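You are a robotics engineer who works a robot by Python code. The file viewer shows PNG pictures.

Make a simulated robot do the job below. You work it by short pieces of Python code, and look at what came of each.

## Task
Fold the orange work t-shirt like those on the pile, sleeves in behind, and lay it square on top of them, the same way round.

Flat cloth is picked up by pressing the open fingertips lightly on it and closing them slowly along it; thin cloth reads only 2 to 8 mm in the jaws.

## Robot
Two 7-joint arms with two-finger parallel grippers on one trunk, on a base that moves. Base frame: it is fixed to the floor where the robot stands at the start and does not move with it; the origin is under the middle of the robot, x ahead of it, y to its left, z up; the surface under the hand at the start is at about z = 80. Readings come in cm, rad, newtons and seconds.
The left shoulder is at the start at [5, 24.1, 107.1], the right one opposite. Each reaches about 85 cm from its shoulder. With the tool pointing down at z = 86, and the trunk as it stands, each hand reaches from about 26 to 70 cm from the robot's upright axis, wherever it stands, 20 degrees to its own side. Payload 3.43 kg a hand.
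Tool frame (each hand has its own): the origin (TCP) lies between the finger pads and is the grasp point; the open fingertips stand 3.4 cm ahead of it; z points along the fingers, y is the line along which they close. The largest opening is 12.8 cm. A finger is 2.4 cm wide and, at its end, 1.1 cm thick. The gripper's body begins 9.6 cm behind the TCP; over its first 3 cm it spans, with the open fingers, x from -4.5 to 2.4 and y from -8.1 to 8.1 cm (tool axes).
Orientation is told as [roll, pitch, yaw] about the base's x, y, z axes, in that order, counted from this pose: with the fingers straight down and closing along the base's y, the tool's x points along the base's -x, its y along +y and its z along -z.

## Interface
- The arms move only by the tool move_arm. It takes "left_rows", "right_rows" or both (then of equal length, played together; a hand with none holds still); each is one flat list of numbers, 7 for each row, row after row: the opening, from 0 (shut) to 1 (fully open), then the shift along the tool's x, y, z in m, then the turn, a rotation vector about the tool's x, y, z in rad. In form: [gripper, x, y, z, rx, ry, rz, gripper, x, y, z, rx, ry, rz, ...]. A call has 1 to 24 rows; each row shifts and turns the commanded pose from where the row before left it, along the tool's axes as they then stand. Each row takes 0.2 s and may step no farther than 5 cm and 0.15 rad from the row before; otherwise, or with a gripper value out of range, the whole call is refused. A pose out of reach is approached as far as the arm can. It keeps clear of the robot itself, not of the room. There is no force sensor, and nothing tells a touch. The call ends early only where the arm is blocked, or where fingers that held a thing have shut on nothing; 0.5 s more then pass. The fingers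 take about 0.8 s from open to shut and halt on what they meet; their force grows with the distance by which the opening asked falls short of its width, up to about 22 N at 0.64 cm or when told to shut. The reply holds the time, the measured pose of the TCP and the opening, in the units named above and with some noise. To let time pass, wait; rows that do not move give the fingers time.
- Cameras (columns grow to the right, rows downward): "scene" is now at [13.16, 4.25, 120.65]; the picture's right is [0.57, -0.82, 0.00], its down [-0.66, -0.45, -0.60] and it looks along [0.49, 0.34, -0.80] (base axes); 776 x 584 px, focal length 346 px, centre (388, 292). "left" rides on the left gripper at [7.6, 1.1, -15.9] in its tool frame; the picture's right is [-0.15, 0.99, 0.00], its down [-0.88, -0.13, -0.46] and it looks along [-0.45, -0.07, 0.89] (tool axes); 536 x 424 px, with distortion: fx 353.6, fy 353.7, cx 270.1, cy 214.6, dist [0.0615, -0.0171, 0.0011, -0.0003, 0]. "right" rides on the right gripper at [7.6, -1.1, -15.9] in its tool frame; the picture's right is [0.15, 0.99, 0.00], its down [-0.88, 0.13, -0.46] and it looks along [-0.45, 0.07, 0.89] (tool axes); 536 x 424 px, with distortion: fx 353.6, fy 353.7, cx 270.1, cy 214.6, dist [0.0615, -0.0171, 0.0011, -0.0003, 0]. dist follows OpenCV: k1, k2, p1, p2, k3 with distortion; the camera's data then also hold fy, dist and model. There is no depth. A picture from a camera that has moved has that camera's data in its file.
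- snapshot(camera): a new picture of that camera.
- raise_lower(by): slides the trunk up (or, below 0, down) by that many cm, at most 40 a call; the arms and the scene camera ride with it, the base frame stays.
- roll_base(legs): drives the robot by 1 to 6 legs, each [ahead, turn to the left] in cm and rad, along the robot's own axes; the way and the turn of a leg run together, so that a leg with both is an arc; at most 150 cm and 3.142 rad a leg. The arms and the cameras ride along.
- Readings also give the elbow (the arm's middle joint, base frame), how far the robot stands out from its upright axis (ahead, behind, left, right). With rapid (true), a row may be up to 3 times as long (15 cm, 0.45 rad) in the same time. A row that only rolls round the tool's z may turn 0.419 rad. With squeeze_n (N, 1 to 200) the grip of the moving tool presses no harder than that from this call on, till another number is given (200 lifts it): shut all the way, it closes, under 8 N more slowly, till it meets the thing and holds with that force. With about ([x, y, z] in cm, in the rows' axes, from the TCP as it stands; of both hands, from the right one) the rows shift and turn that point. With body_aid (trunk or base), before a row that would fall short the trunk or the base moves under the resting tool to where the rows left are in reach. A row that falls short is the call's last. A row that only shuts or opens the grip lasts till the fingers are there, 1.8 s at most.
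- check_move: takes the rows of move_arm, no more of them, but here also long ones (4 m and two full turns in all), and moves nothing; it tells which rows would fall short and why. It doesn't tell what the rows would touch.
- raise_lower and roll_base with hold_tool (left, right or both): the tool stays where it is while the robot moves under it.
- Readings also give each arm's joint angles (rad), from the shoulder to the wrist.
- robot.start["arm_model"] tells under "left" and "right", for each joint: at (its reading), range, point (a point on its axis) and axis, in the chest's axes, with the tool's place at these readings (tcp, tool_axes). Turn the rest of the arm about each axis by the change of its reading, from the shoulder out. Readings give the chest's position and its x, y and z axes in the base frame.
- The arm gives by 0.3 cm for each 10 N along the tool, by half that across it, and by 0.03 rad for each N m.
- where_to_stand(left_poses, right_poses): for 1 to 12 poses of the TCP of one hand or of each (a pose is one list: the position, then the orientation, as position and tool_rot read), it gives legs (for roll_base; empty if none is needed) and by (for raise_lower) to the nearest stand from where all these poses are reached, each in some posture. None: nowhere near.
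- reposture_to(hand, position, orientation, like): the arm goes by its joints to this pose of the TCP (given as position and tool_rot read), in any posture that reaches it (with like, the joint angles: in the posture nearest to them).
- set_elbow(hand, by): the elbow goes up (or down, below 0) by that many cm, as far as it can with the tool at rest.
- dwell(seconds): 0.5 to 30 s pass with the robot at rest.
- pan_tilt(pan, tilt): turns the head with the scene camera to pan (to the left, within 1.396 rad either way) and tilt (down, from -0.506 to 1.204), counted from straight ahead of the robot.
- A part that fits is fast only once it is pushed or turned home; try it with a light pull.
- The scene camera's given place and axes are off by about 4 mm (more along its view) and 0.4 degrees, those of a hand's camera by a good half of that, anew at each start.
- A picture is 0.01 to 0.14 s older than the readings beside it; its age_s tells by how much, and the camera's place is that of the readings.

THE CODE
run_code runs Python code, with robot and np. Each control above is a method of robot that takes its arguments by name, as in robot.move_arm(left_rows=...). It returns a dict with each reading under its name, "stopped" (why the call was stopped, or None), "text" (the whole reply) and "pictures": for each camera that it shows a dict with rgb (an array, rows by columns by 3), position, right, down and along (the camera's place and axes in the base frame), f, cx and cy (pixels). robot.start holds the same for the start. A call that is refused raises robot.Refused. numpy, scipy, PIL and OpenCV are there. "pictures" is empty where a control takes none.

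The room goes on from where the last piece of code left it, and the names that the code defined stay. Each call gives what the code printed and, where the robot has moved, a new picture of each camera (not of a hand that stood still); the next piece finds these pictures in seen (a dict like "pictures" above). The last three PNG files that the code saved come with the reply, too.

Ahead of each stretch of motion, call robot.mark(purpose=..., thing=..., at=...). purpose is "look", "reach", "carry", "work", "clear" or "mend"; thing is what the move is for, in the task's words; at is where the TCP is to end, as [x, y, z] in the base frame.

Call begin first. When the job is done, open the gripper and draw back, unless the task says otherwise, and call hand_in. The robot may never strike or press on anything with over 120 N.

Request:
begin()

```text
The code runs in /workdir/runs/start0.
time_s: 0.0
left_position: [32.19, 30.11, 113.04]
left_tool_rot: [0.0, -0.002, 0.002]
left_finger_gap: 12.8
left_joint angles: [-0.019, 2.356, 0.569, 1.82, -0.663, 1.749, -2.555]
left_elbow: [7.1, 45.3, 129.7]
right_position: [37.27, 0.18, 103.39]
right_tool_rot: [0.0, 0.0, 0.0]
right_finger_gap: 12.8
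right_joint angles: [2.084, 0.222, -1.524, 1.618, -1.059, 1.696, -1.702]
right_elbow: [31.7, -29.0, 122.2]
trunk travel left (down, up): [-24.2, 15.9]
robot x, y, heading: [0.05, -0.32, -0.003]
stands out: [42.0, 28.0, 53.0, 34.0]
chest position: [-0.0, 0.0, 107.09]
chest axes: [[1.0, 0.0, 0.0], [0.0, 1.0, 0.0], [0.0, 0.0, 1.0]]
head pan, tilt: [0.604, 0.929]
at 0 s; pictures: scene, right, left
```

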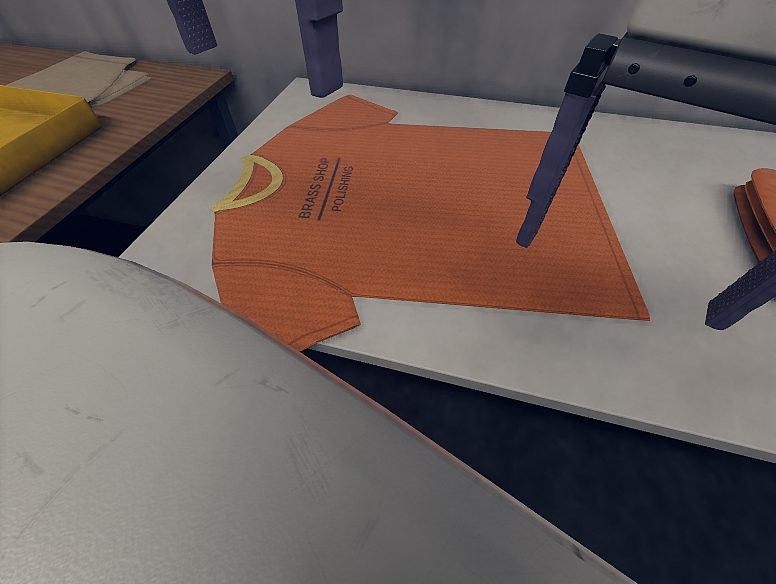

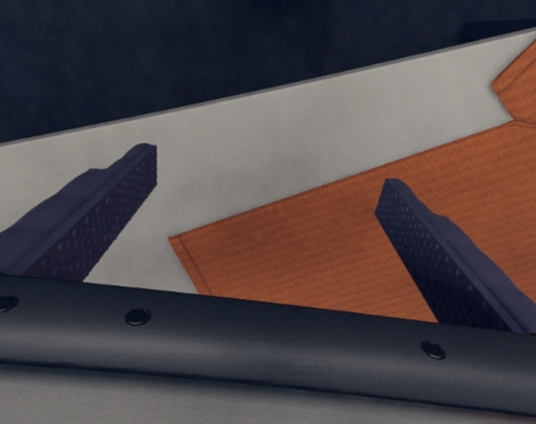

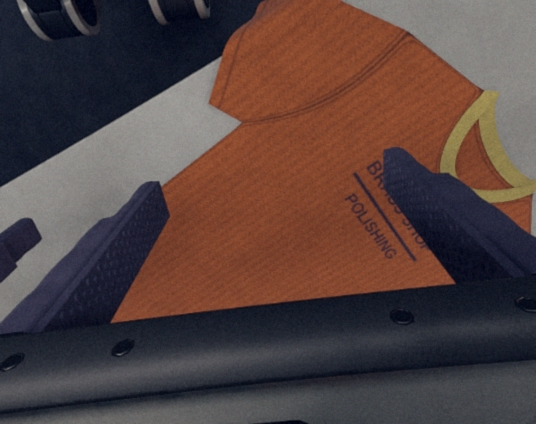

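```python
import json
s=robot.start
for k,v in s.items():
    if k not in('pictures','text'): print(k, v)
for c,p in s['pictures'].items():
    print(c,{k:v for k,v in p.items() if k!='rgb'})
from PIL import Image
P0=s['pictures']
robot.mark(purpose="look", thing="the pile of folded t-shirts", at=[37.27,0.18,103.39])
r=robot.pan_tilt(pan=-0.35,tilt=0.9)
print(r['text'])
```

```text
stopped None
time_s 0.0
left_position [32.19, 30.11, 113.04]
left_tool_rot [0.0, -0.002, 0.002]
left_finger_gap 12.8
left_joint angles [-0.019, 2.356, 0.569, 1.82, -0.663, 1.749, -2.555]
left_elbow [7.1, 45.3, 129.7]
right_position [37.27, 0.18, 103.39]
right_tool_rot [0.0, 0.0, 0.0]
right_finger_gap 12.8
right_joint angles [2.084, 0.222, -1.524, 1.618, -1.059, 1.696, -1.702]
right_elbow [31.7, -29.0, 122.2]
trunk travel left (down, up) [-24.2, 15.9]
robot x, y, heading [0.05, -0.32, -0.003]
stands out [42.0, 28.0, 53.0, 34.0]
chest position [-0.0, 0.0, 107.09]
chest axes [[1.0, 0.0, 0.0], [0.0, 1.0, 0.0], [0.0, 0.0, 1.0]]
head pan, tilt [0.604, 0.929]
arm_model {'left': {'at': [-0.01902, 2.35689, 0.56863, 1.82073, -0.66305, 1.74882, -2.55446], 'range': [[-1.15192, 2.96706], [-0.40143, 2.56563], [-2.56563, 2.56563], [0.03491, 2.51327], [-2.86234, 2.86234], [-2.00713, 2.00713], [-3.00197, 3.00197]], 'point': [[5.0, 17.67, 0.0], [5.0, 24.11, 0.0], [5.12, 30.69, 6.58], [7.12, 45.26, 22.66], [15.43, 41.22, 25.92], [32.16, 30.12, 29.56], [32.17, 30.12, 24.06]], 'axis': [[0.0, -1.0, 0.0], [0.9998, 0.0, -0.019], [-0.0134, -0.7066, -0.7075], [0.5271, 0.5963, -0.6055], [-0.82, 0.544, -0.1781], [0.5528, 0.8333, 0.0003], [-0.0011, 0.0004, 1.0]], 'slides': [False, False, False, False, False, False, False], 'tcp': [32.19, 30.11, 5.96], 'tool_axes': [[-1.0, -0.0015, -0.0011], [-0.0015, 1.0, -0.0004], [0.0011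, -0.0004, -1.0]]}, 'right': {'at': [2.08322, 0.22201, -1.52332, 1.61722, -1.06011, 1.69716, -1.70082], 'range': [[-1.15192, 2.96706], [-0.40143, 2.56563], [-2.56563, 2.56563], [0.03491, 2.51327], [-2.86234, 2.86234], [-2.00713, 2.00713], [-3.00197, 3.00197]], 'point': [[5.0, -17.68, 0.0], [5.0, -24.12, 0.0], [12.91, -26.16, 4.45], [31.69, -28.99, 15.13], [34.64, -19.9, 17.31], [37.27, 0.16, 19.9], [37.27, 0.17, 14.4]], 'axis': [[0.0, -1.0, 0.0], [0.4903, 0.0, -0.8715], [0.8501, -0.2202, 0.4783], [-0.4989, -0.0462, 0.8654], [0.1288, 0.9835, 0.1268], [-0.9915, 0.1299, 0.0001], [0.0, 0.0008, -1.0]], 'slides': [False, False, False, False, False, False, False], 'tcp': [37.27, 0.18, -3.7], 'tool_axes': [[-1.0, 0.0002, 0.0], [0.0002, 1.0, 0.0008], [0.0, 0.0008, -1.0]]}}
scene {'position': array([ 13.16,   4.25, 120.65]), 'right': array([ 0.5683, -0.8228,  0.    ]), 'down': array([-0.6585, -0.4548, -0.5997]), 'along': array([ 0.4934,  0.3408, -0.8003]), 'f': 346.2, 'cx': 388.0, 'cy': 292.0, 'age_s': 0.048}
right {'position': array([ 29.69,  -1.05, 119.34]), 'right': array([-1.472e-01,  9.890e-01, -7.000e-04]), 'down': array([0.8799, 0.1313, 0.4568]), 'along': array([ 0.4519,  0.0666, -0.8896]), 'f': 353.6, 'cx': 270.1, 'cy': 214.6, 'fy': 353.7, 'dist': array([ 0.0615, -0.0171,  0.0011, -0.0003,  0.    ]), 'model': 'radial', 'age_s': 0.023}
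left {'position': array([ 24.55,  31.24, 128.88]), 'right': array([ 0.144 ,  0.9895, -0.0013]), 'down': array([ 0.8797, -0.1273,  0.458 ]), 'along': array([ 0.4531, -0.0671, -0.8889]), 'f': 353.6, 'cx': 270.1, 'cy': 214.6, 'fy': 353.7, 'dist': array([ 0.0615, -0.0171,  0.0011, -0.0003,  0.    ]), 'model': 'radial', 'age_s': 0.032}
time_s: 1.6
left_position: [32.19, 30.11, 113.04]
left_tool_rot: [0.0, -0.002, 0.002]
left_finger_gap: 12.8
left_joint angles: [-0.019, 2.356, 0.569, 1.82, -0.663, 1.749, -2.555]
left_elbow: [7.1, 45.3, 129.7]
right_position: [37.27, 0.18, 103.38]
right_tool_rot: [0.0, 0.0, 0.0]
right_finger_gap: 12.8
right_joint angles: [2.084, 0.222, -1.524, 1.618, -1.059, 1.696, -1.702]
right_elbow: [31.7, -29.0, 122.2]
trunk travel left (down, up): [-24.2, 15.9]
robot x, y, heading: [0.05, -0.32, -0.003]
stands out: [42.0, 28.0, 53.0, 34.0]
chest position: [-0.0, 0.0, 107.09]
chest axes: [[1.0, 0.0, 0.0], [0.0, 1.0, 0.0], [0.0, 0.0, 1.0]]
head pan, tilt: [-0.351, 0.902]
at 2 s; pictures: scene
```

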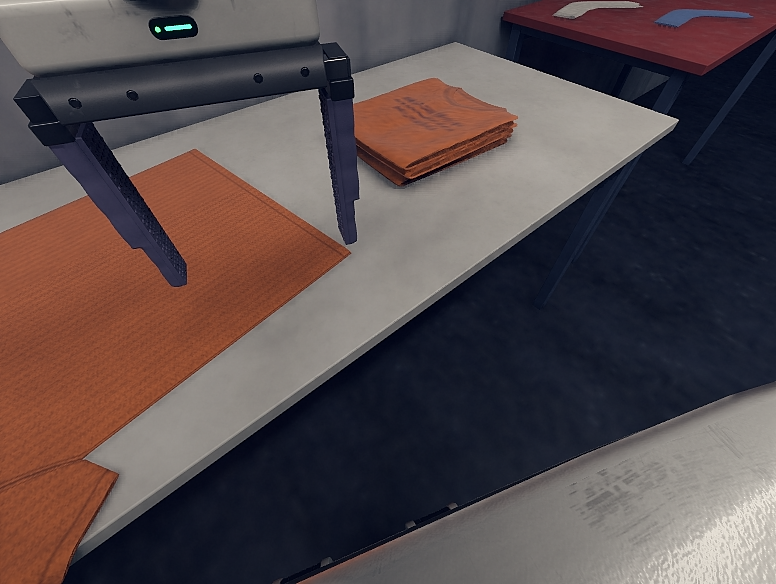

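```python
import cv2
def proj(p,X):
    X=np.asarray(X,float); d=X-p['position']
    x=d@p['right']; y=d@p['down']; z=d@p['along']
    x=x/z;y=y/z
    if 'dist' in p:
        k1,k2,p1,p2,k3=p['dist']; r2=x*x+y*y
        k=1+k1*r2+k2*r2**2+k3*r2**3
        x,y=x*k+2*p1*x*y+p2*(r2+2*x*x), y*k+p1*(r2+2*y*y)+2*p2*x*y
    return np.stack([p['cx']+p['f']*x,p['cy']+p.get('fy',p['f'])*y],-1),z
def ray(p,u,v):
    x=(u-p['cx'])/p['f']; y=(v-p['cy'])/p.get('fy',p['f'])
    if 'dist' in p:
        K=np.array([[p['f'],0,p['cx']],[0,p['fy'],p['cy']],[0,0,1]])
        x,y=cv2.undistortPoints(np.array([[[u,v]]],float),K,np.array(p['dist']))[0,0]
    return p['along']+x*p['right']+y*p['down']
def hit(p,u,v,z=80):
    d=ray(p,u,v); return p['position']+d*(z-p['position'][2])/d[2]
def tri(obs):
    A=np.zeros((3,3));b=np.zeros(3);L=[]
    for p,u,v in obs:
        d=ray(p,u,v);d=d/np.linalg.norm(d);M=np.eye(3)-np.outer(d,d);A+=M;b+=M@p['position'];L.append((M,p['position']))
    X=np.linalg.solve(A,b)
    return X,[round(float(np.linalg.norm(M@(X-o))),2) for M,o in L]
def ortho(p,xr,yr,z=80,s=8,grid=10):
    xs=np.arange(xr[1],xr[0],-1/s); ys=np.arange(yr[1],yr[0],-1/s)
    X,Y=np.meshgrid(xs,ys,indexing='ij')
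    uv,dz=proj(p,np.stack([X,Y,np.full_like(X,z)],-1))
    uv[dz<1]=-10
    im=cv2.remap(p['rgb'],uv[...,0].astype('f4'),uv[...,1].astype('f4'),cv2.INTER_CUBIC)
    im=np.ascontiguousarray(im)
    if grid:
        for x in range(int(np.ceil(xr[0]/grid)*grid),int(xr[1])+1,grid):
            r=int((xr[1]-x)*s); ov=im.copy();cv2.line(ov,(0,r),(im.shape[1],r),(0,255,255),1); im=cv2.addWeighted(im,.7,ov,.3,0);cv2.putText(im,str(x),(2,r-2),0,.4,(255,255,0),1)
        for y in range(int(np.ceil(yr[0]/grid)*grid),int(yr[1])+1,grid):
            c=int((yr[1]-y)*s); ov=im.copy();cv2.line(ov,(c,0),(c,im.shape[0]),(0,255,255),1); im=cv2.addWeighted(im,.7,ov,.3,0);cv2.putText(im,str(y),(c+2,12),0,.4,(255,255,0),1)
    return im
def save(im,n): Image.fromarray(im).save(n)
def crop(p,u0,v0,u1,v1,k=4):
    return cv2.resize(p['rgb'][v0:v1,u0:u1],None,fx=k,fy=k,interpolation=cv2.INTER_CUBIC)
S1=seen['scene']
print({k:v for k,v in S1.items() if k!='rgb'})
save(ortho(P0['scene'],(10,110),(-40,90)),'a.png')
save(ortho(S1,(10,120),(-100,40)),'b.png')
save(crop(S1,340,60,540,200,5),'c.png')
```

```text
{'position': array([ 14.16,  -2.62, 120.84]), 'right': array([-0.3442, -0.9389,  0.    ]), 'down': array([-0.7366,  0.27  , -0.6201]), 'along': array([ 0.5822, -0.2134, -0.7845]), 'f': 346.2, 'cx': 388.0, 'cy': 292.0, 'age_s': 0.05}
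at 2 s; pictures: a.png, b.png, c.png
```

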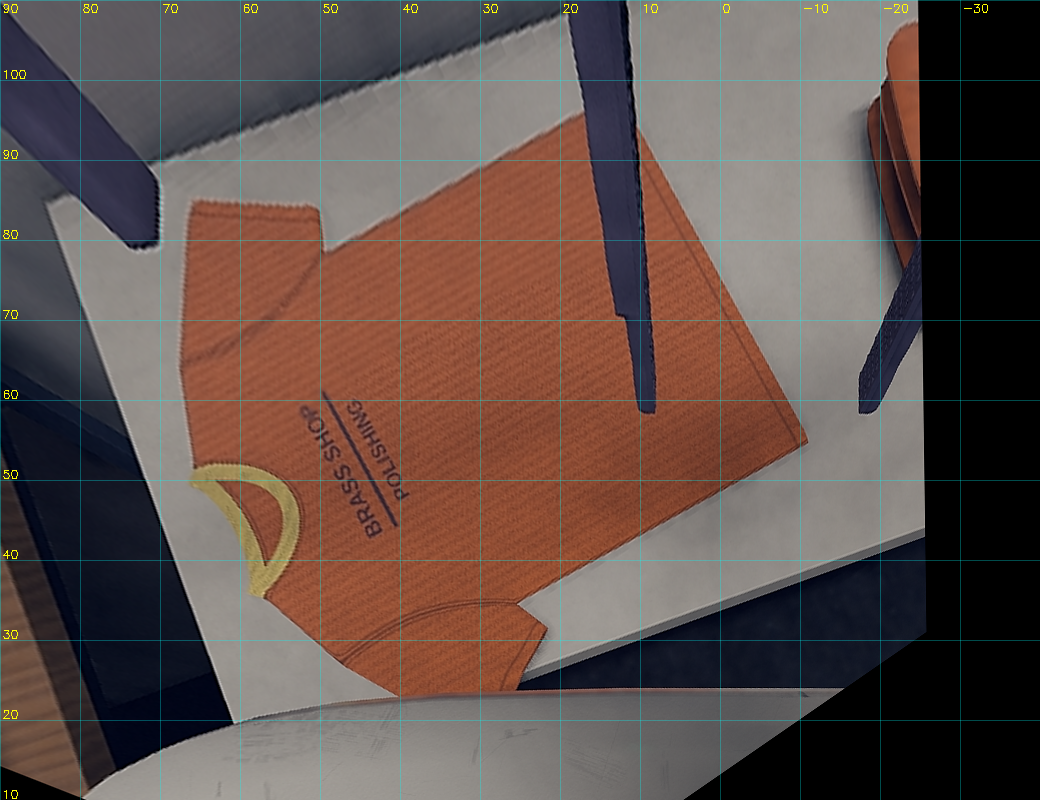

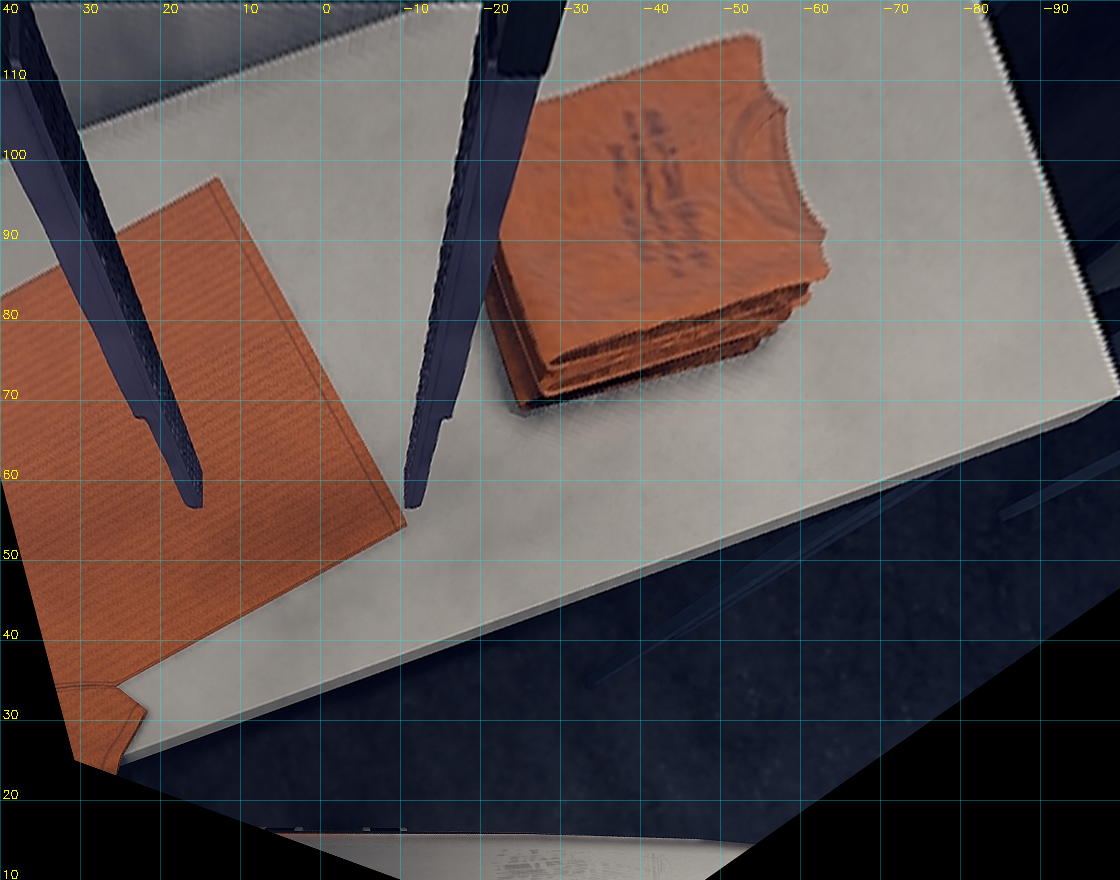

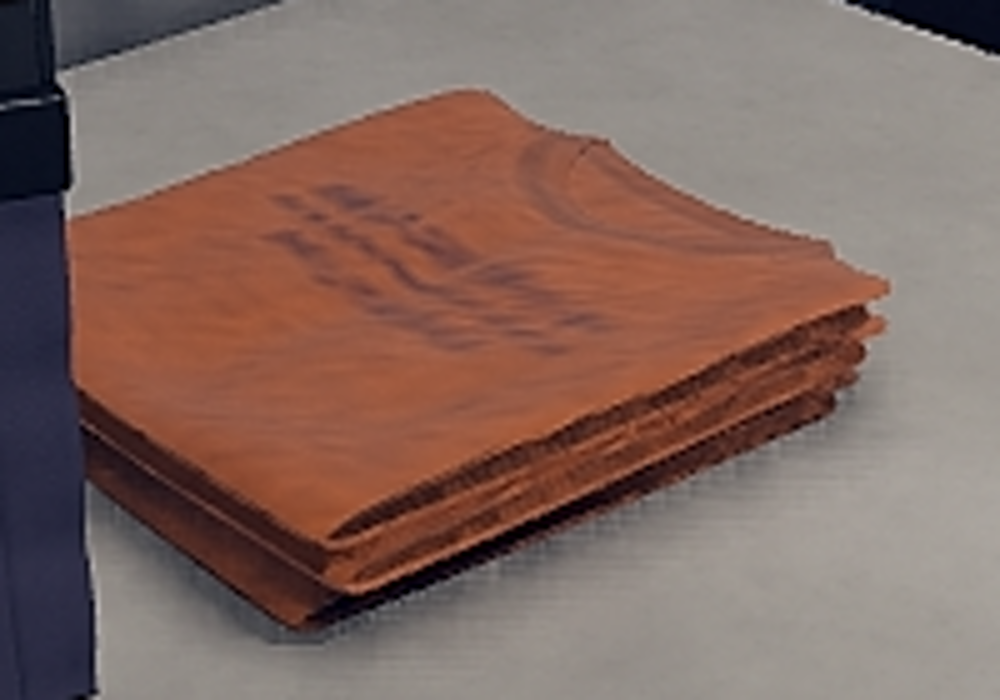

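```python
for nm,obs in {'near hem':[(P0['scene'],650,320),(P0['right'],168.5,237.5),(S1,350,253.5)],
  'near armpit':[(P0['scene'],353,296),(P0['right'],513,121),(P0['left'],241,123),(S1,85,458)],
  'near sleeve low':[(P0['scene'],360.5,325),(P0['right'],492,86),(P0['left'],208.5,103),(S1,118.5,473)],
  'collar near':[(P0['scene'],212,209),(P0['left'],497,91)]}.items():
    print(nm,tri(obs))
for z in (83,84,85,86):
    pts=[hit(S1,*uv,z) for uv in [(406,168.4),(517.6,117.6),(437,78.4),(506,108.5),(461,88)]]
    print(z,np.round(pts,1).tolist(),np.linalg.norm(pts[0]-pts[1]),np.linalg.norm(pts[1]-pts[2]),np.linalg.norm(pts[3]-pts[4]))
print(hit(S1,401,186),hit(S1,507,143))
save(crop(P0['scene'],190,80,420,360,4),'a.png')
save(crop(P0['scene'],696,150,776,300,6),'b.png')
save(ortho(P0['left'],(0,80),(0,80),s=10),'c.png')
```

```text
near hem (array([ 54.95306126, -10.81326024,  79.65029137]), [0.32, 0.23, 0.29])
near armpit (array([34.68483983, 25.63481861, 79.87383155]), [0.25, 0.44, 0.29, 0.43])
near sleeve low (array([31.54946673, 21.8422071 , 79.93302084]), [0.34, 0.46, 0.23, 0.23])
collar near (array([36.28000252, 59.81028438, 78.6523782 ]), [0.07, 0.07])
83 [[69.8, -26.7, 83.0], [80.2, -58.8, 83.0], [107.2, -50.9, 83.0], [85.2, -58.8, 83.0], [99.4, -54.1, 83.0]] 33.747499988736934 28.071874239697586 14.941960567979278
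84 [[68.3, -26.1, 84.0], [78.5, -57.3, 84.0], [104.7, -49.6, 84.0], [83.3, -57.3, 84.0], [97.1, -52.8, 84.0]] 32.85565273744897 27.330017098056533 14.54708845994603
85 [[66.8, -25.4, 85.0], [76.7, -55.8, 85.0], [102.3, -48.4, 85.0], [81.4, -55.8, 85.0], [94.9, -51.4, 85.0]] 31.963805486160986 26.588159956415478 14.152216351912728
86 [[65.3, -24.8, 86.0], [75.0, -54.3, 86.0], [99.8, -47.1, 86.0], [79.5, -54.3, 86.0], [92.6, -50.0, 86.0]] 31.071958234873016 25.846302814774397 13.757344243879457
[ 68.74788535 -25.37560149  80.        ] [ 75.77387419 -54.08921172  80.        ]
at 2 s; pictures: a.png, b.png, c.png
```

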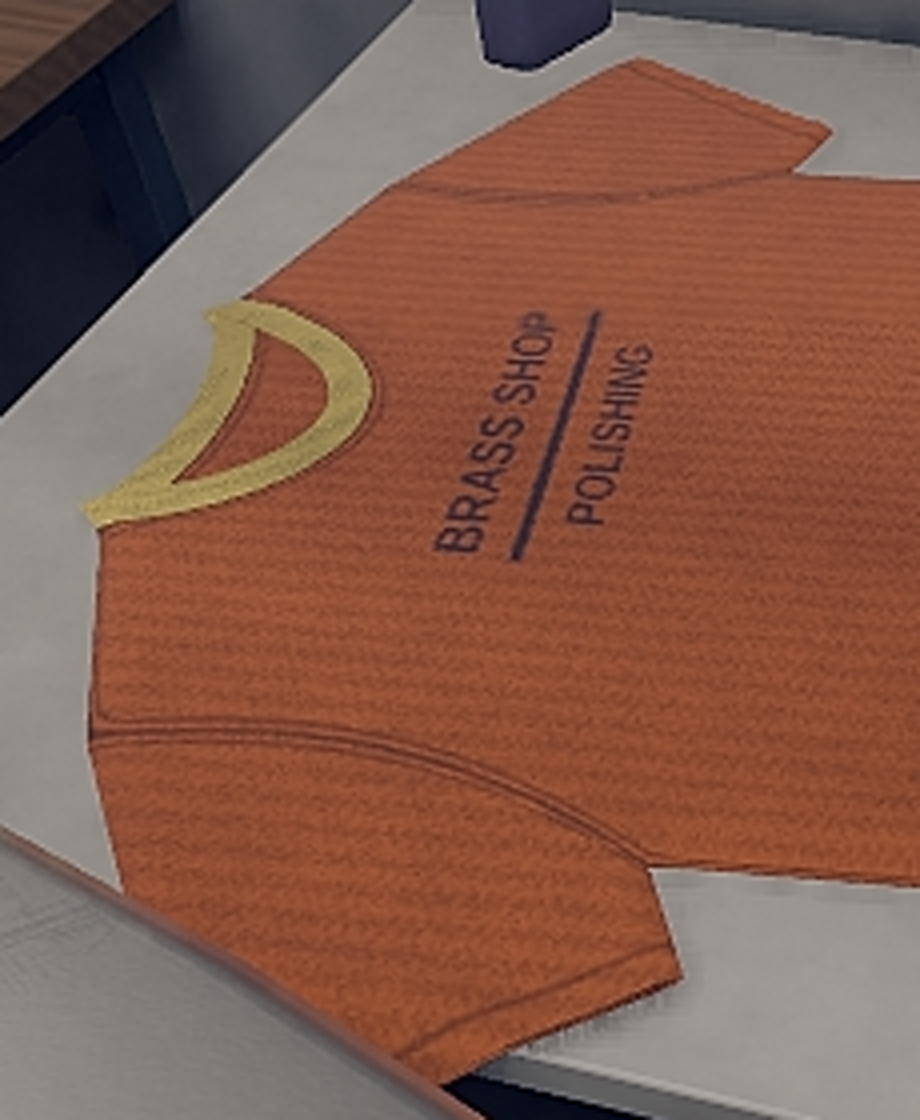

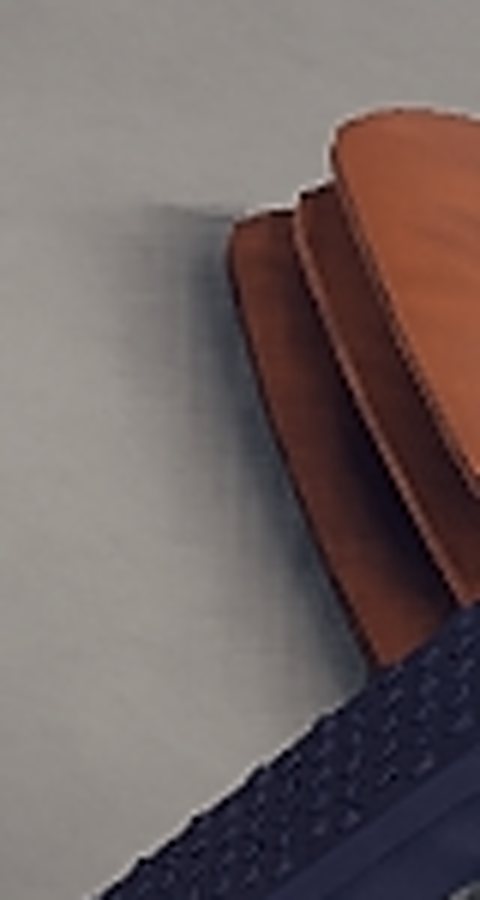

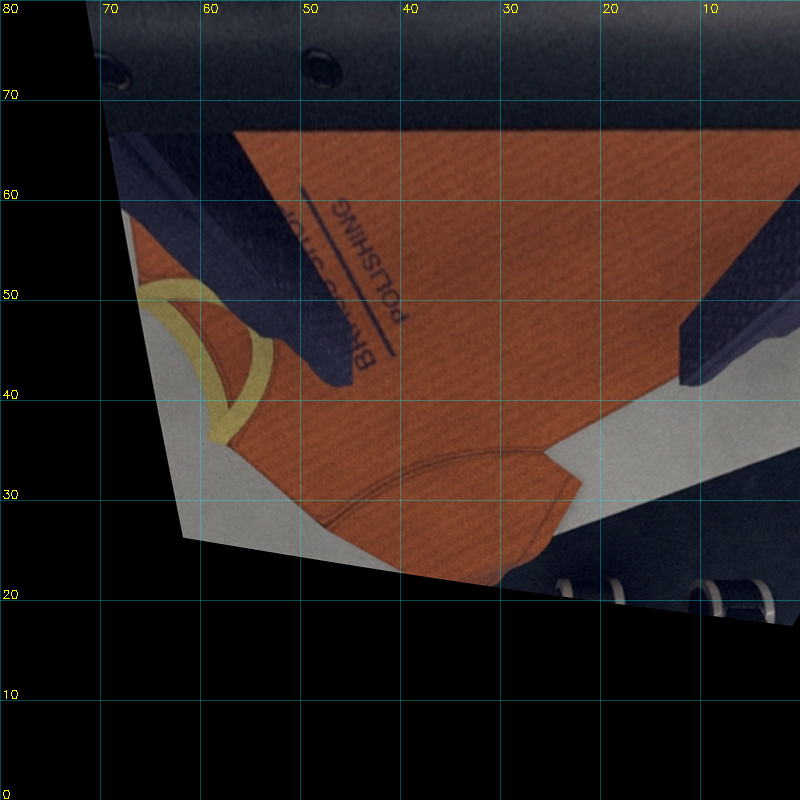

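```python
from scipy.spatial.transform import Rotation as Rot, Slerp
from scipy.optimize import least_squares
AM=s['arm_model']
R0=np.diag([-1.,1,-1])
def Rrpy(rpy): return Rot.from_euler('xyz',rpy).as_matrix()@R0
def rpy_of(R): return Rot.from_matrix(R@R0.T).as_euler('xyz')
def fk(h,q):
    m=AM[h]; R=np.eye(3); p=np.zeros(3); pts=[]
    for i in range(7):
        a=np.array(m['axis'][i]); a=a/np.linalg.norm(a); c=np.array(m['point'][i])
        pts.append(R@c+p)
        Ri=Rot.from_rotvec(a*(q[i]-m['at'][i])).as_matrix()
        p=p+R@(c-Ri@c); R=R@Ri
    return R@np.array(m['tcp'])+p, R@np.array(m['tool_axes']).T, pts
def ik(h,p,R,q0,w=0.02):
    lo,hi=np.array(AM[h]['range']).T
    def f(q):
        pp,RR,_=fk(h,q)
        return np.r_[pp-p,20*Rot.from_matrix(RR@R.T).as_rotvec(),w*(q-q0)]
    o=least_squares(f,np.clip(q0,lo+.03,hi-.03),bounds=(lo+.02,hi-.02))
    return o.x,np.linalg.norm(o.fun[:6])
for h in('left','right'):
    print(h,fk(h,np.zeros(7))[0].round(1),fk(h,np.zeros(7))[1].round(2).tolist())
rng=np.random.default_rng(0)
for h,p in(('left',(48.6,37.4,83.4-107.1)),('right',(58.3,-24.8,83.4-107.1))):
  for yaw in (np.pi/2+.15,-np.pi/2+.15):
    print(h,round(yaw,2))
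    lo,hi=np.array(AM[h]['range']).T
    q,e=ik(h,np.array(p),Rrpy([0,0,yaw]),np.array(AM[h]['at'])); print('  near',q.round(2),round(e,2),fk(h,q)[2][3].round(0))
    for k in range(6):
        q,e=ik(h,np.array(p),Rrpy([0,0,yaw]),rng.uniform(lo,hi)*.6)
        if e<.1: print('  ',q.round(2),fk(h,q)[2][3].round(0))
def bright(im,g=.45): return (255*(im/255.)**g).astype('u1')
save(bright(crop(P0['left'],0,0,300,200,3)),'a.png')
save(bright(S1['rgb']),'b.png')
save(bright(P0['right']['rgb']),'c.png')
```

```text
left [  5.   24.1 -84.6] [[-1.0, -0.0, -0.0], [-0.0, 1.0, 0.0], [0.0, 0.0, -1.0]]
right [  5.  -24.1 -84.6] [[-1.0, -0.0, 0.0], [-0.0, 1.0, -0.0], [-0.0, -0.0, -1.0]]
left 1.72
  near [-0.77  2.55  0.19  1.59 -0.73  0.9  -1.21] 0.0 [24. 41. 17.]
   [ 1.96 -0.38  2.12  1.59  1.19  1.19 -2.45] [33. 14. 10.]
   [ 0.91  0.87 -0.59  1.59 -2.01  1.99 -1.  ] [ 22.  47. -11.]
   [ 1.96 -0.38  2.12  1.59 -1.95 -1.19  0.69] [33. 14. 10.]
   [-0.98  2.22  0.7   1.59  1.93 -1.21  2.17] [22. 48. 10.]
   [ 0.91  0.87 -0.59  1.59  1.13 -1.99  2.14] [ 23.  47. -11.]
   [ 1.18 -0.38  1.02  1.59 -1.18 -1.95  0.69] [ 33.  14. -10.]
left -1.42
  near [-0.6   2.55 -0.08  2.11 -2.07  0.28 -2.98] 10.01 [21. 42. 20.]
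   [ 0.91  0.87 -0.59  1.59  1.13 -1.99 -1.  ] [ 23.  47. -11.]
   [ 0.91  0.87 -0.59  1.59  1.13 -1.99 -1.  ] [ 23.  47. -11.]
   [ 0.91  0.87 -0.59  1.59  1.13 -1.99 -1.  ] [ 23.  47. -11.]
   [ 0.91  0.87 -0.59  1.59  1.13 -1.99 -1.  ] [ 23.  47. -11.]
   [-0.92  2.27  0.59  1.59  2.01 -1.15 -1.  ] [23. 47. 11.]
   [ 1.18 -0.38  1.02  1.59  1.96  1.95  0.69] [ 33.  14. -10.]
right 1.72
  near [ 2.14  0.5  -2.55  1.92 -2.01  0.77 -2.98] 13.58 [ 29. -38.  13.]
   [ 1.15  0.41 -0.71  1.15 -2.25  1.96  1.85] [ 32. -35. -10.]
   [ 1.15 -0.38  0.72  1.15  2.26  1.97  0.96] [ 32. -14. -11.]
   [ 1.15 -0.38  0.72  1.15  2.26  1.97  0.96] [ 32. -14. -11.]
   [ 1.13  0.39 -0.66  1.15  0.84 -1.99 -1.31] [ 32. -35. -11.]
right -1.42
  near [ 1.74  0.56 -1.89  1.15 -1.35  1.42 -1.16] 0.0 [ 32. -39.   4.]
   [ 1.36  0.54 -1.17  1.15  1.28 -1.75  1.97] [ 32. -39.  -5.]
   [ 1.15 -0.38  0.72  1.15  2.26  1.97 -2.18] [ 32. -14. -11.]
   [ 1.15 -0.38  0.72  1.15  2.26  1.97 -2.18] [ 32. -14. -11.]
   [ 1.13  0.39 -0.66  1.15  0.84 -1.99  1.83] [ 32. -35. -11.]
   [ 1.13  0.39 -0.66  1.15  0.84 -1.99  1.83] [ 32. -35. -11.]
at 2 s; pictures: a.png, b.png, c.png
```

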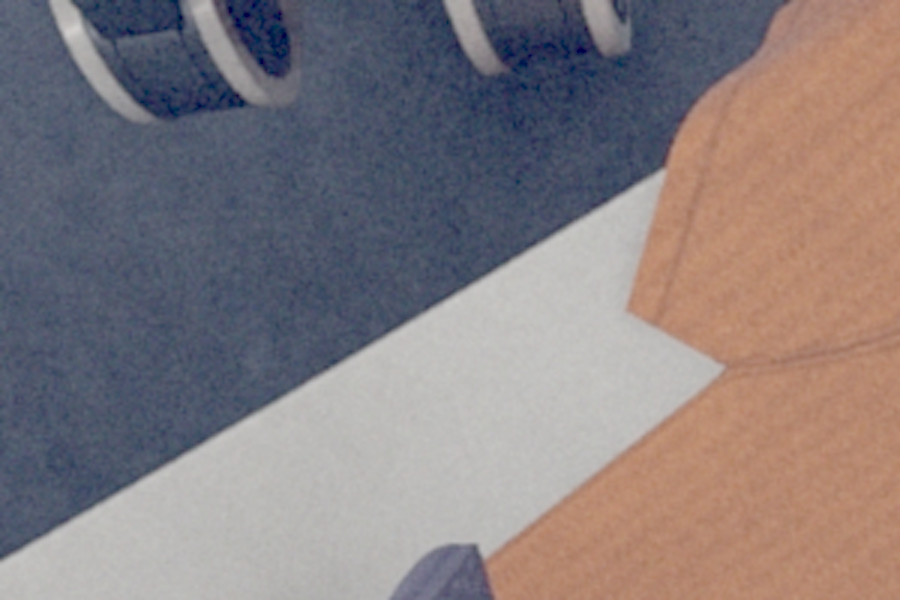

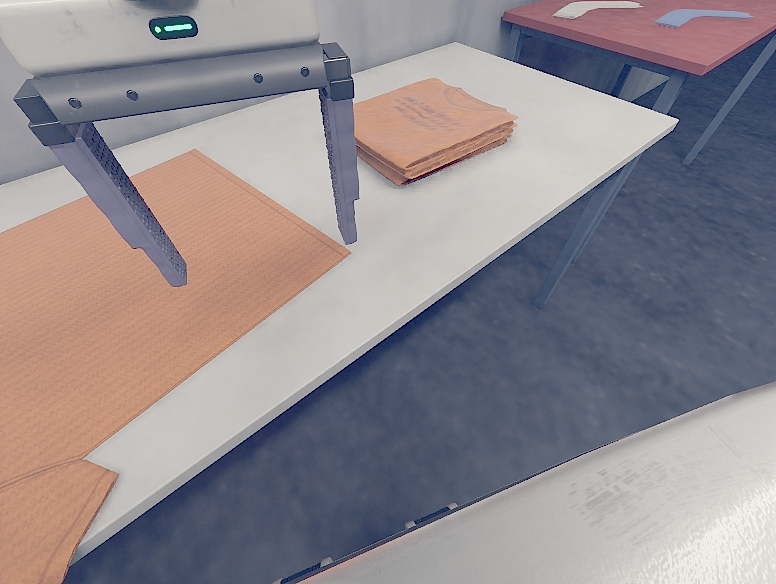

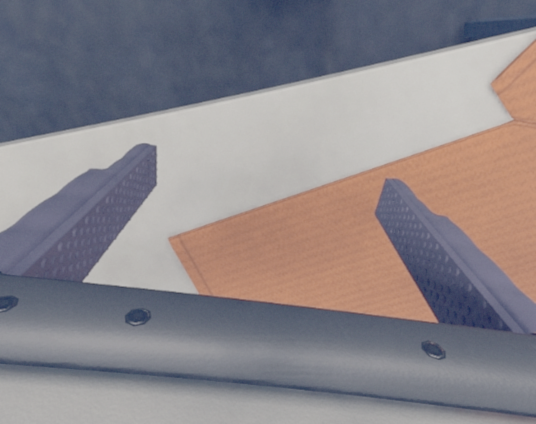

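```python
# table edge
E=[hit(S1,118,522,79.8),hit(S1,678,120,79.8),hit(P0['scene'],776,455,79.8),hit(P0['scene'],330,346,79.8),hit(P0['right'],0,147,79.8),hit(P0['right'],500,41,79.8)]
save(ortho(S1,(15,80),(-105,35),z=79.8,s=7),'a.png')
def edgepts(p,us,v0f,z=79.8):
    g=p['rgb'].astype(float).mean(2); out=[]
    for u in us:
        v0=int(v0f(u)); col=g[v0-8:v0+14,u]
        print(u,v0,col.round().astype(int).tolist())
edgepts(S1,[200,350,500,620],lambda u:522+(u-118)*(120-522)/(678-118))
edgepts(P0['scene'],[400,600,760],lambda u:346+(u-330)*(455-346)/(776-330))
print(np.round(E,1))
def Rtool(yaw,tilt=0,tdir=0):
    # fingers down with yaw, then leaned so that they point towards azimuth tdir
    ax=np.array([np.sin(tdir),-np.cos(tdir),0])
    return Rot.from_rotvec(ax*tilt).as_matrix()@Rrpy([0,0,yaw])
print(Rtool(0,.5)[:,2])
def simpath(h,q,path,zc=107.1):
    for tip,R in path:
        p=np.array(tip)-3.4*R[:,2]-[0,0,zc]
        q,e=ik(h,p,R,q,w=.05); print('  ',np.round(tip),q.round(2),round(e,2),(fk(h,q)[2][3]+[0,0,zc]).round(0))
for h,sg in(('left',1),('right',-1)):
  for q0 in ([1.5,.6,-1.5,1.3,1.6,-1.5,0],[1.5,.6,-1.5,1.3,-1.5,1.5,0]):
    print(h)
    y=31*sg;yaw=np.pi/2
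    path=[((52 if sg>0 else 61,y,80),Rtool(yaw)),((50,y,95),Rtool(yaw,.3)),((45,y,110),Rtool(yaw,.6)),((38,y,125),Rtool(yaw,.9)),((31,y,135),Rtool(yaw,1.15)),((31,y,122),Rtool(yaw,.9)),((32,y,110),Rtool(yaw,.5)),((50,y,95),Rtool(yaw,.2)),((68,y,81),Rtool(yaw,.15))]
    simpath(h,np.array(q0),path)
```

```text
200 463 [139, 135, 148, 148, 131, 115, 81, 90, 92, 89, 90, 90, 89, 89, 89, 97, 97, 2, 7, 11, 13, 13]
350 355 [147, 147, 148, 145, 162, 161, 135, 86, 95, 99, 99, 98, 99, 98, 100, 116, 62, 2, 8, 10, 10, 10]
500 247 [151, 150, 150, 150, 149, 146, 163, 156, 109, 91, 97, 100, 100, 101, 111, 94, 3, 15, 19, 19, 19, 18]
620 161 [160, 162, 160, 160, 155, 156, 157, 172, 170, 100, 101, 106, 107, 114, 123, 3, 9, 16, 14, 20, 39, 39]
400 363 [151, 152, 152, 151, 152, 148, 170, 155, 118, 92, 99, 98, 98, 97, 98, 115, 38, 4, 14, 14, 15, 15]
600 411 [139, 139, 140, 139, 140, 138, 153, 145, 131, 81, 92, 92, 92, 92, 93, 94, 109, 32, 3, 11, 10, 10]
760 451 [139, 140, 140, 140, 143, 152, 141, 112, 82, 89, 90, 90, 89, 87, 88, 95, 103, 4, 15, 17, 17, 17]
[[  26.6   21.3   79.8]
 [  71.  -100.3   79.8]
 [  44.1  -25.8   79.8]
 [  26.7   22.9   79.8]
 [  45.8  -29.1   79.8]
 [  27.5   21.4   79.8]]
[ 0.47942554  0.         -0.87758256]
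left
   [52 31 80] [ 1.53  0.88 -1.51  1.49  1.54 -1.59  2.19] 0.0 [ 26.  47. 106.]
   [50 31 95] [ 1.76  1.07 -1.36  1.84  1.55 -1.69  2.34] 0.0 [ 21.  50. 111.]
   [ 45  31 110] [ 2.02  1.15 -1.16  2.01  1.63 -1.84  2.43] 0.0 [ 18.  52. 114.]
   [ 38  31 125] [ 2.4   1.1  -1.07  1.96  1.72 -1.99  2.46] 0.0 [ 15.  51. 119.]
   [ 31  31 135] [ 2.81  1.06 -1.2   1.87  1.76 -1.99  2.42] 0.0 [ 10.  50. 123.]
   [ 31  31 122] [ 2.71  1.24 -1.26  2.14  1.95 -1.97  2.56] 0.0 [  9.  53. 118.]
   [ 32  31 110] [ 2.52  1.3  -1.42  2.21  2.04 -1.95  2.59] 0.0 [ 11.  53. 116.]
   [50 31 95] [ 2.03  1.   -1.72  1.73  1.72 -1.62  2.29] 0.0 [ 22.  49. 115.]
   [68 31 81] [ 1.63  0.41 -1.75  0.61  1.7  -1.38  1.77] 0.0 [ 34.  35. 109.]
left
   [52 31 80] [ 1.55  0.88 -1.54  1.49 -1.58  1.58 -0.96] 0.0 [ 26.  47. 107.]
   [50 31 95] [ 1.78  1.07 -1.39  1.84 -1.59  1.68 -0.8 ] 0.0 [ 21.  50. 111.]
   [ 45  31 110] [ 2.05  1.15 -1.19  2.02 -1.5   1.83 -0.71] 0.0 [ 17.  52. 114.]
   [ 38  31 125] [ 2.4   1.1  -1.07  1.96 -1.43  1.99 -0.68] 0.0 [ 15.  51. 119.]
   [ 31  31 135] [ 2.81  1.06 -1.2   1.87 -1.39  1.99 -0.72] 0.0 [ 10.  50. 123.]
   [ 31  31 122] [ 2.71  1.24 -1.26  2.14 -1.19  1.97 -0.58] 0.0 [  9.  53. 118.]
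   [ 32  31 110] [ 2.52  1.3  -1.42  2.22 -1.1   1.95 -0.56] 0.0 [ 11.  53. 116.]
   [50 31 95] [ 2.03  1.   -1.72  1.73 -1.42  1.62 -0.85] 0.0 [ 22.  49. 115.]
   [68 31 81] [ 1.63  0.41 -1.75  0.61 -1.44  1.38 -1.38] 0.0 [ 34.  35. 109.]
right
   [ 61 -31  80] [ 1.56  0.57 -1.55  0.92  1.55 -1.58 -1.22] 0.0 [ 32. -39. 107.]
   [ 50 -31  95] [ 1.77  1.07 -1.38  1.84  1.55 -1.68 -0.8 ] 0.0 [ 21. -50. 111.]
   [ 45 -31 110] [ 2.04  1.15 -1.19  2.01  1.64 -1.83 -0.71] 0.0 [ 17. -52. 114.]
   [ 38 -31 125] [ 2.4   1.1  -1.07  1.96  1.72 -1.99 -0.68] 0.0 [ 15. -51. 119.]
   [ 31 -31 135] [ 2.81  1.06 -1.2   1.87  1.76 -1.99 -0.72] 0.0 [ 10. -50. 123.]
   [ 31 -31 122] [ 2.71  1.24 -1.26  2.14  1.95 -1.97 -0.58] 0.0 [  9. -53. 118.]
   [ 32 -31 110] [ 2.52  1.3  -1.42  2.21  2.04 -1.95 -0.56] 0.0 [ 11. -53. 116.]
   [ 50 -31  95] [ 2.03  1.   -1.72  1.73  1.72 -1.62 -0.85] 0.0 [ 22. -49. 115.]
   [ 68 -31  81] [ 1.63  0.41 -1.75  0.61  1.7  -1.38 -1.38] 0.0 [ 34. -35. 109.]
right
   [ 61 -31  80] [ 1.56  0.58 -1.56  0.92 -1.58  1.58  1.92] 0.0 [ 32. -39. 107.]
   [ 50 -31  95] [ 1.78  1.07 -1.39  1.84 -1.59  1.68  2.34] 0.0 [ 21. -50. 111.]
   [ 45 -31 110] [ 2.05  1.15 -1.19  2.01 -1.5   1.83  2.43] 0.0 [ 17. -52. 114.]
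   [ 38 -31 125] [ 2.4   1.1  -1.07  1.96 -1.43  1.99  2.46] 0.0 [ 15. -51. 119.]
   [ 31 -31 135] [ 2.81  1.06 -1.2   1.87 -1.39  1.99  2.42] 0.0 [ 10. -50. 123.]
   [ 31 -31 122] [ 2.71  1.24 -1.26  2.14 -1.19  1.97  2.56] 0.0 [  9. -53. 118.]
   [ 32 -31 110] [ 2.52  1.3  -1.42  2.22 -1.1   1.95  2.59] 0.0 [ 11. -53. 116.]
   [ 50 -31  95] [ 2.03  1.   -1.72  1.73 -1.42  1.62  2.29] 0.0 [ 22. -49. 115.]
   [ 68 -31  81] [ 1.63  0.41 -1.75  0.61 -1.44  1.38  1.77] 0.0 [ 34. -35. 109.]
at 2 s; pictures: a.png
```

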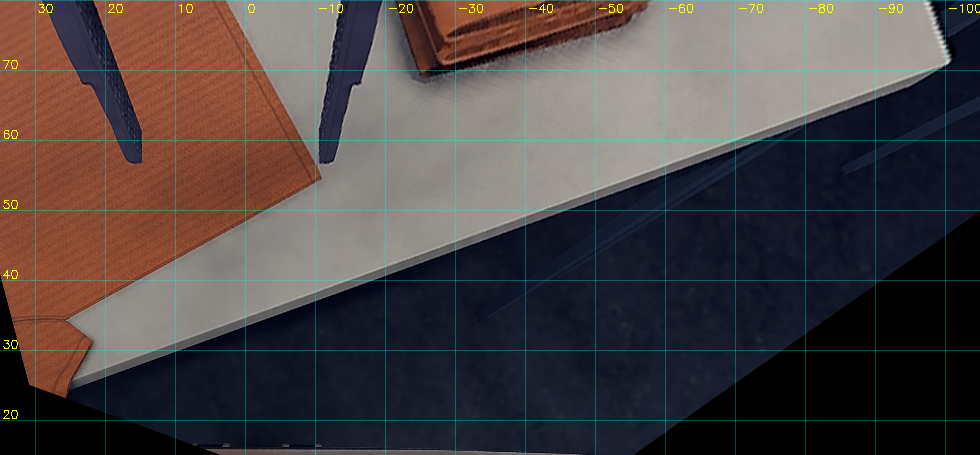

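```python
TH=0.348; N0=32.7
RT=Rot.from_euler('z',TH).as_matrix(); OT=RT@np.array([N0,0,0])
def W(d,t,h=0): return OT+RT@np.array([d,t,0])+np.array([0,0,80+h])   # table (depth, left, height) -> base
def T(p): q=RT.T@(np.asarray(p,float)-OT); q[2]-=80; return q
def RW(yaw,tilt=0,tdir=0): return RT@Rtool(yaw,tilt,tdir)
def orthoT(p,dr,tr,h=0,s=8,grid=10):
    q=dict(p); q['position']=T(p['position'])
    for k in('right','down','along'): q[k]=RT.T@p[k]
    return ortho(q,dr,tr,z=h,s=s,grid=grid)
def hitT(p,u,v,h=0): return T(hit(p,u,v,80+h))
def show(r):
    print('t',r['time_s'],'stopped',r['stopped'])
    for h in('left','right'):
        R=Rrpy(r[h+'_tool_rot']); tip=np.array(r[h+'_position'])+3.4*R[:,2]
        print(h,'tip',T(tip).round(2),'gap',r[h+'_finger_gap'],'q',r[h+'_joint angles'],'elb',T(r[h+'_elbow']).round(0))
    x,y,a=r['robot x, y, heading']; print('base',T([x,y,80])[:2].round(1),round(a-TH,3),'chest z',r['chest position'][2],'out',r['stands out'])
robot.mark(purpose="reach", thing="orange t-shirt, near fold line", at=W(16,37,3.4).round(1).tolist())
r=robot.roll_base(legs=[[-4,0.351]]); show(r)
r=robot.pan_tilt(pan=0,tilt=0.9); show(r)
```

```text
t 3.3 stopped None
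left tip [-4.63 30.97 29.65] gap 12.8 q [-0.019, 2.358, 0.569, 1.82, -0.663, 1.749, -2.555] elb [-30.  46.  50.]
right tip [ 0.64  1.11 19.99] gap 12.8 q [2.082, 0.222, -1.524, 1.616, -1.061, 1.698, -1.702] elb [ -5. -28.  42.]
base [-36.9   0.7] 0.01 chest z 107.09 out [42.0, 28.0, 53.0, 34.0]
t 4.6 stopped None
left tip [-4.64 30.97 29.64] gap 12.8 q [-0.021, 2.358, 0.569, 1.82, -0.663, 1.749, -2.555] elb [-30.  46.  50.]
right tip [ 0.65  1.1  19.97] gap 12.8 q [2.082, 0.222, -1.524, 1.616, -1.061, 1.698, -1.702] elb [ -5. -28.  42.]
base [-36.9   0.7] 0.012 chest z 107.09 out [42.0, 28.0, 53.0, 34.0]
at 5 s; pictures: scene, right, left
```

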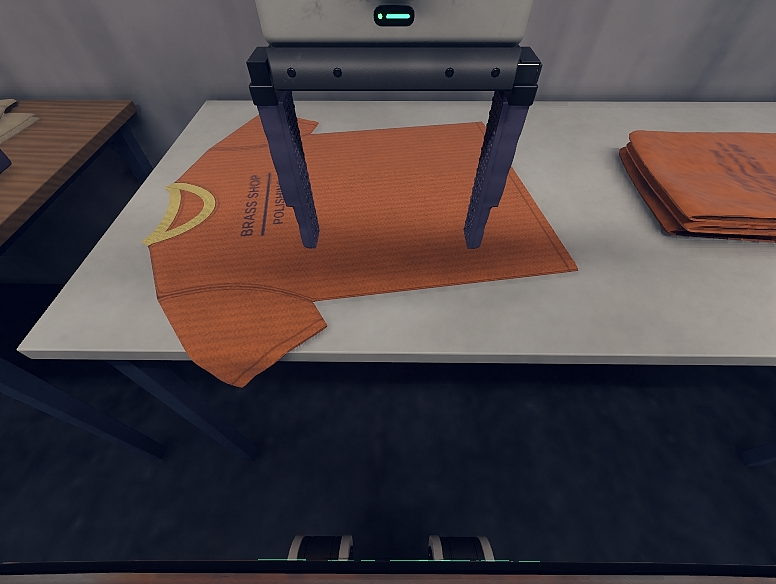

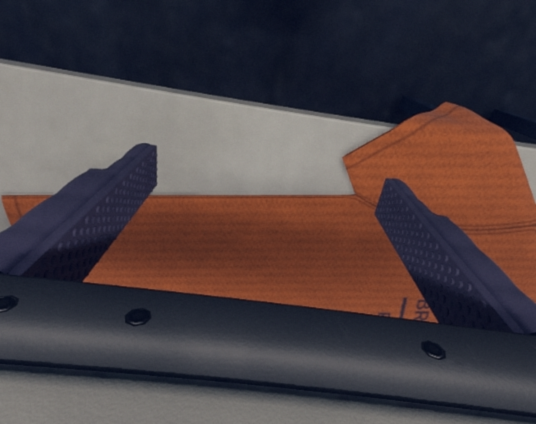

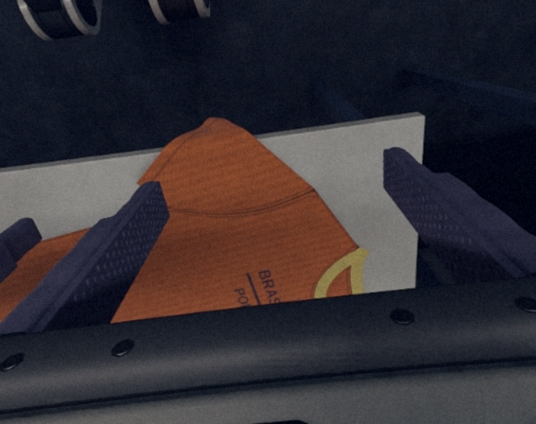

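```python
S2=seen['scene']; R2=seen['right']; L2=seen['left']
save(orthoT(S2,(-10,80),(-75,55),s=9),'a.png')
print('sleeve tip',[ (T(a),b) for a,b in [tri([(S2,240,387),(R2,447,102),(L2,212,117)])]])
for nm,obs in {'near hem':[(S2,578,270),(R2,2,195.5),(P0['scene'],650,320),(P0['right'],168.5,237.5)],
 'near sleeve low':[(S2,327.5,326),(R2,342,158),(P0['left'],208.5,103)],
 'shoulder tip':[(S2,157,298),(L2,314,189)],
 'collar near':[(S2,143,243),(L2,368,250),(P0['scene'],210.5,207)],
 'table corner':[(S2,17,349),(L2,425,115)]}.items():
    a,b=tri(obs);print(nm,T(a).round(2),b)
save(crop(S2,130,160,350,400,4),'b.png')
save(crop(S2,590,110,776,260,5),'c.png')
```

```text
sleeve tip [(array([-2.50833531, 21.75573357, -5.26279982]), [0.19, 0.21, 0.27])]
near hem [ 15.35 -29.04  -0.26] [0.2, 0.12, 0.19, 0.3]
near sleeve low [ 4.53  9.73 -0.36] [0.23, 0.29, 0.15]
shoulder tip [ 9.28 35.67 -0.43] [0.12, 0.12]
collar near [21.6  43.63 -0.8 ] [0.2, 0.1, 0.13]
table corner [ 0.74 51.52 -0.98] [0.05, 0.05]
at 5 s; pictures: a.png, b.png, c.png
```

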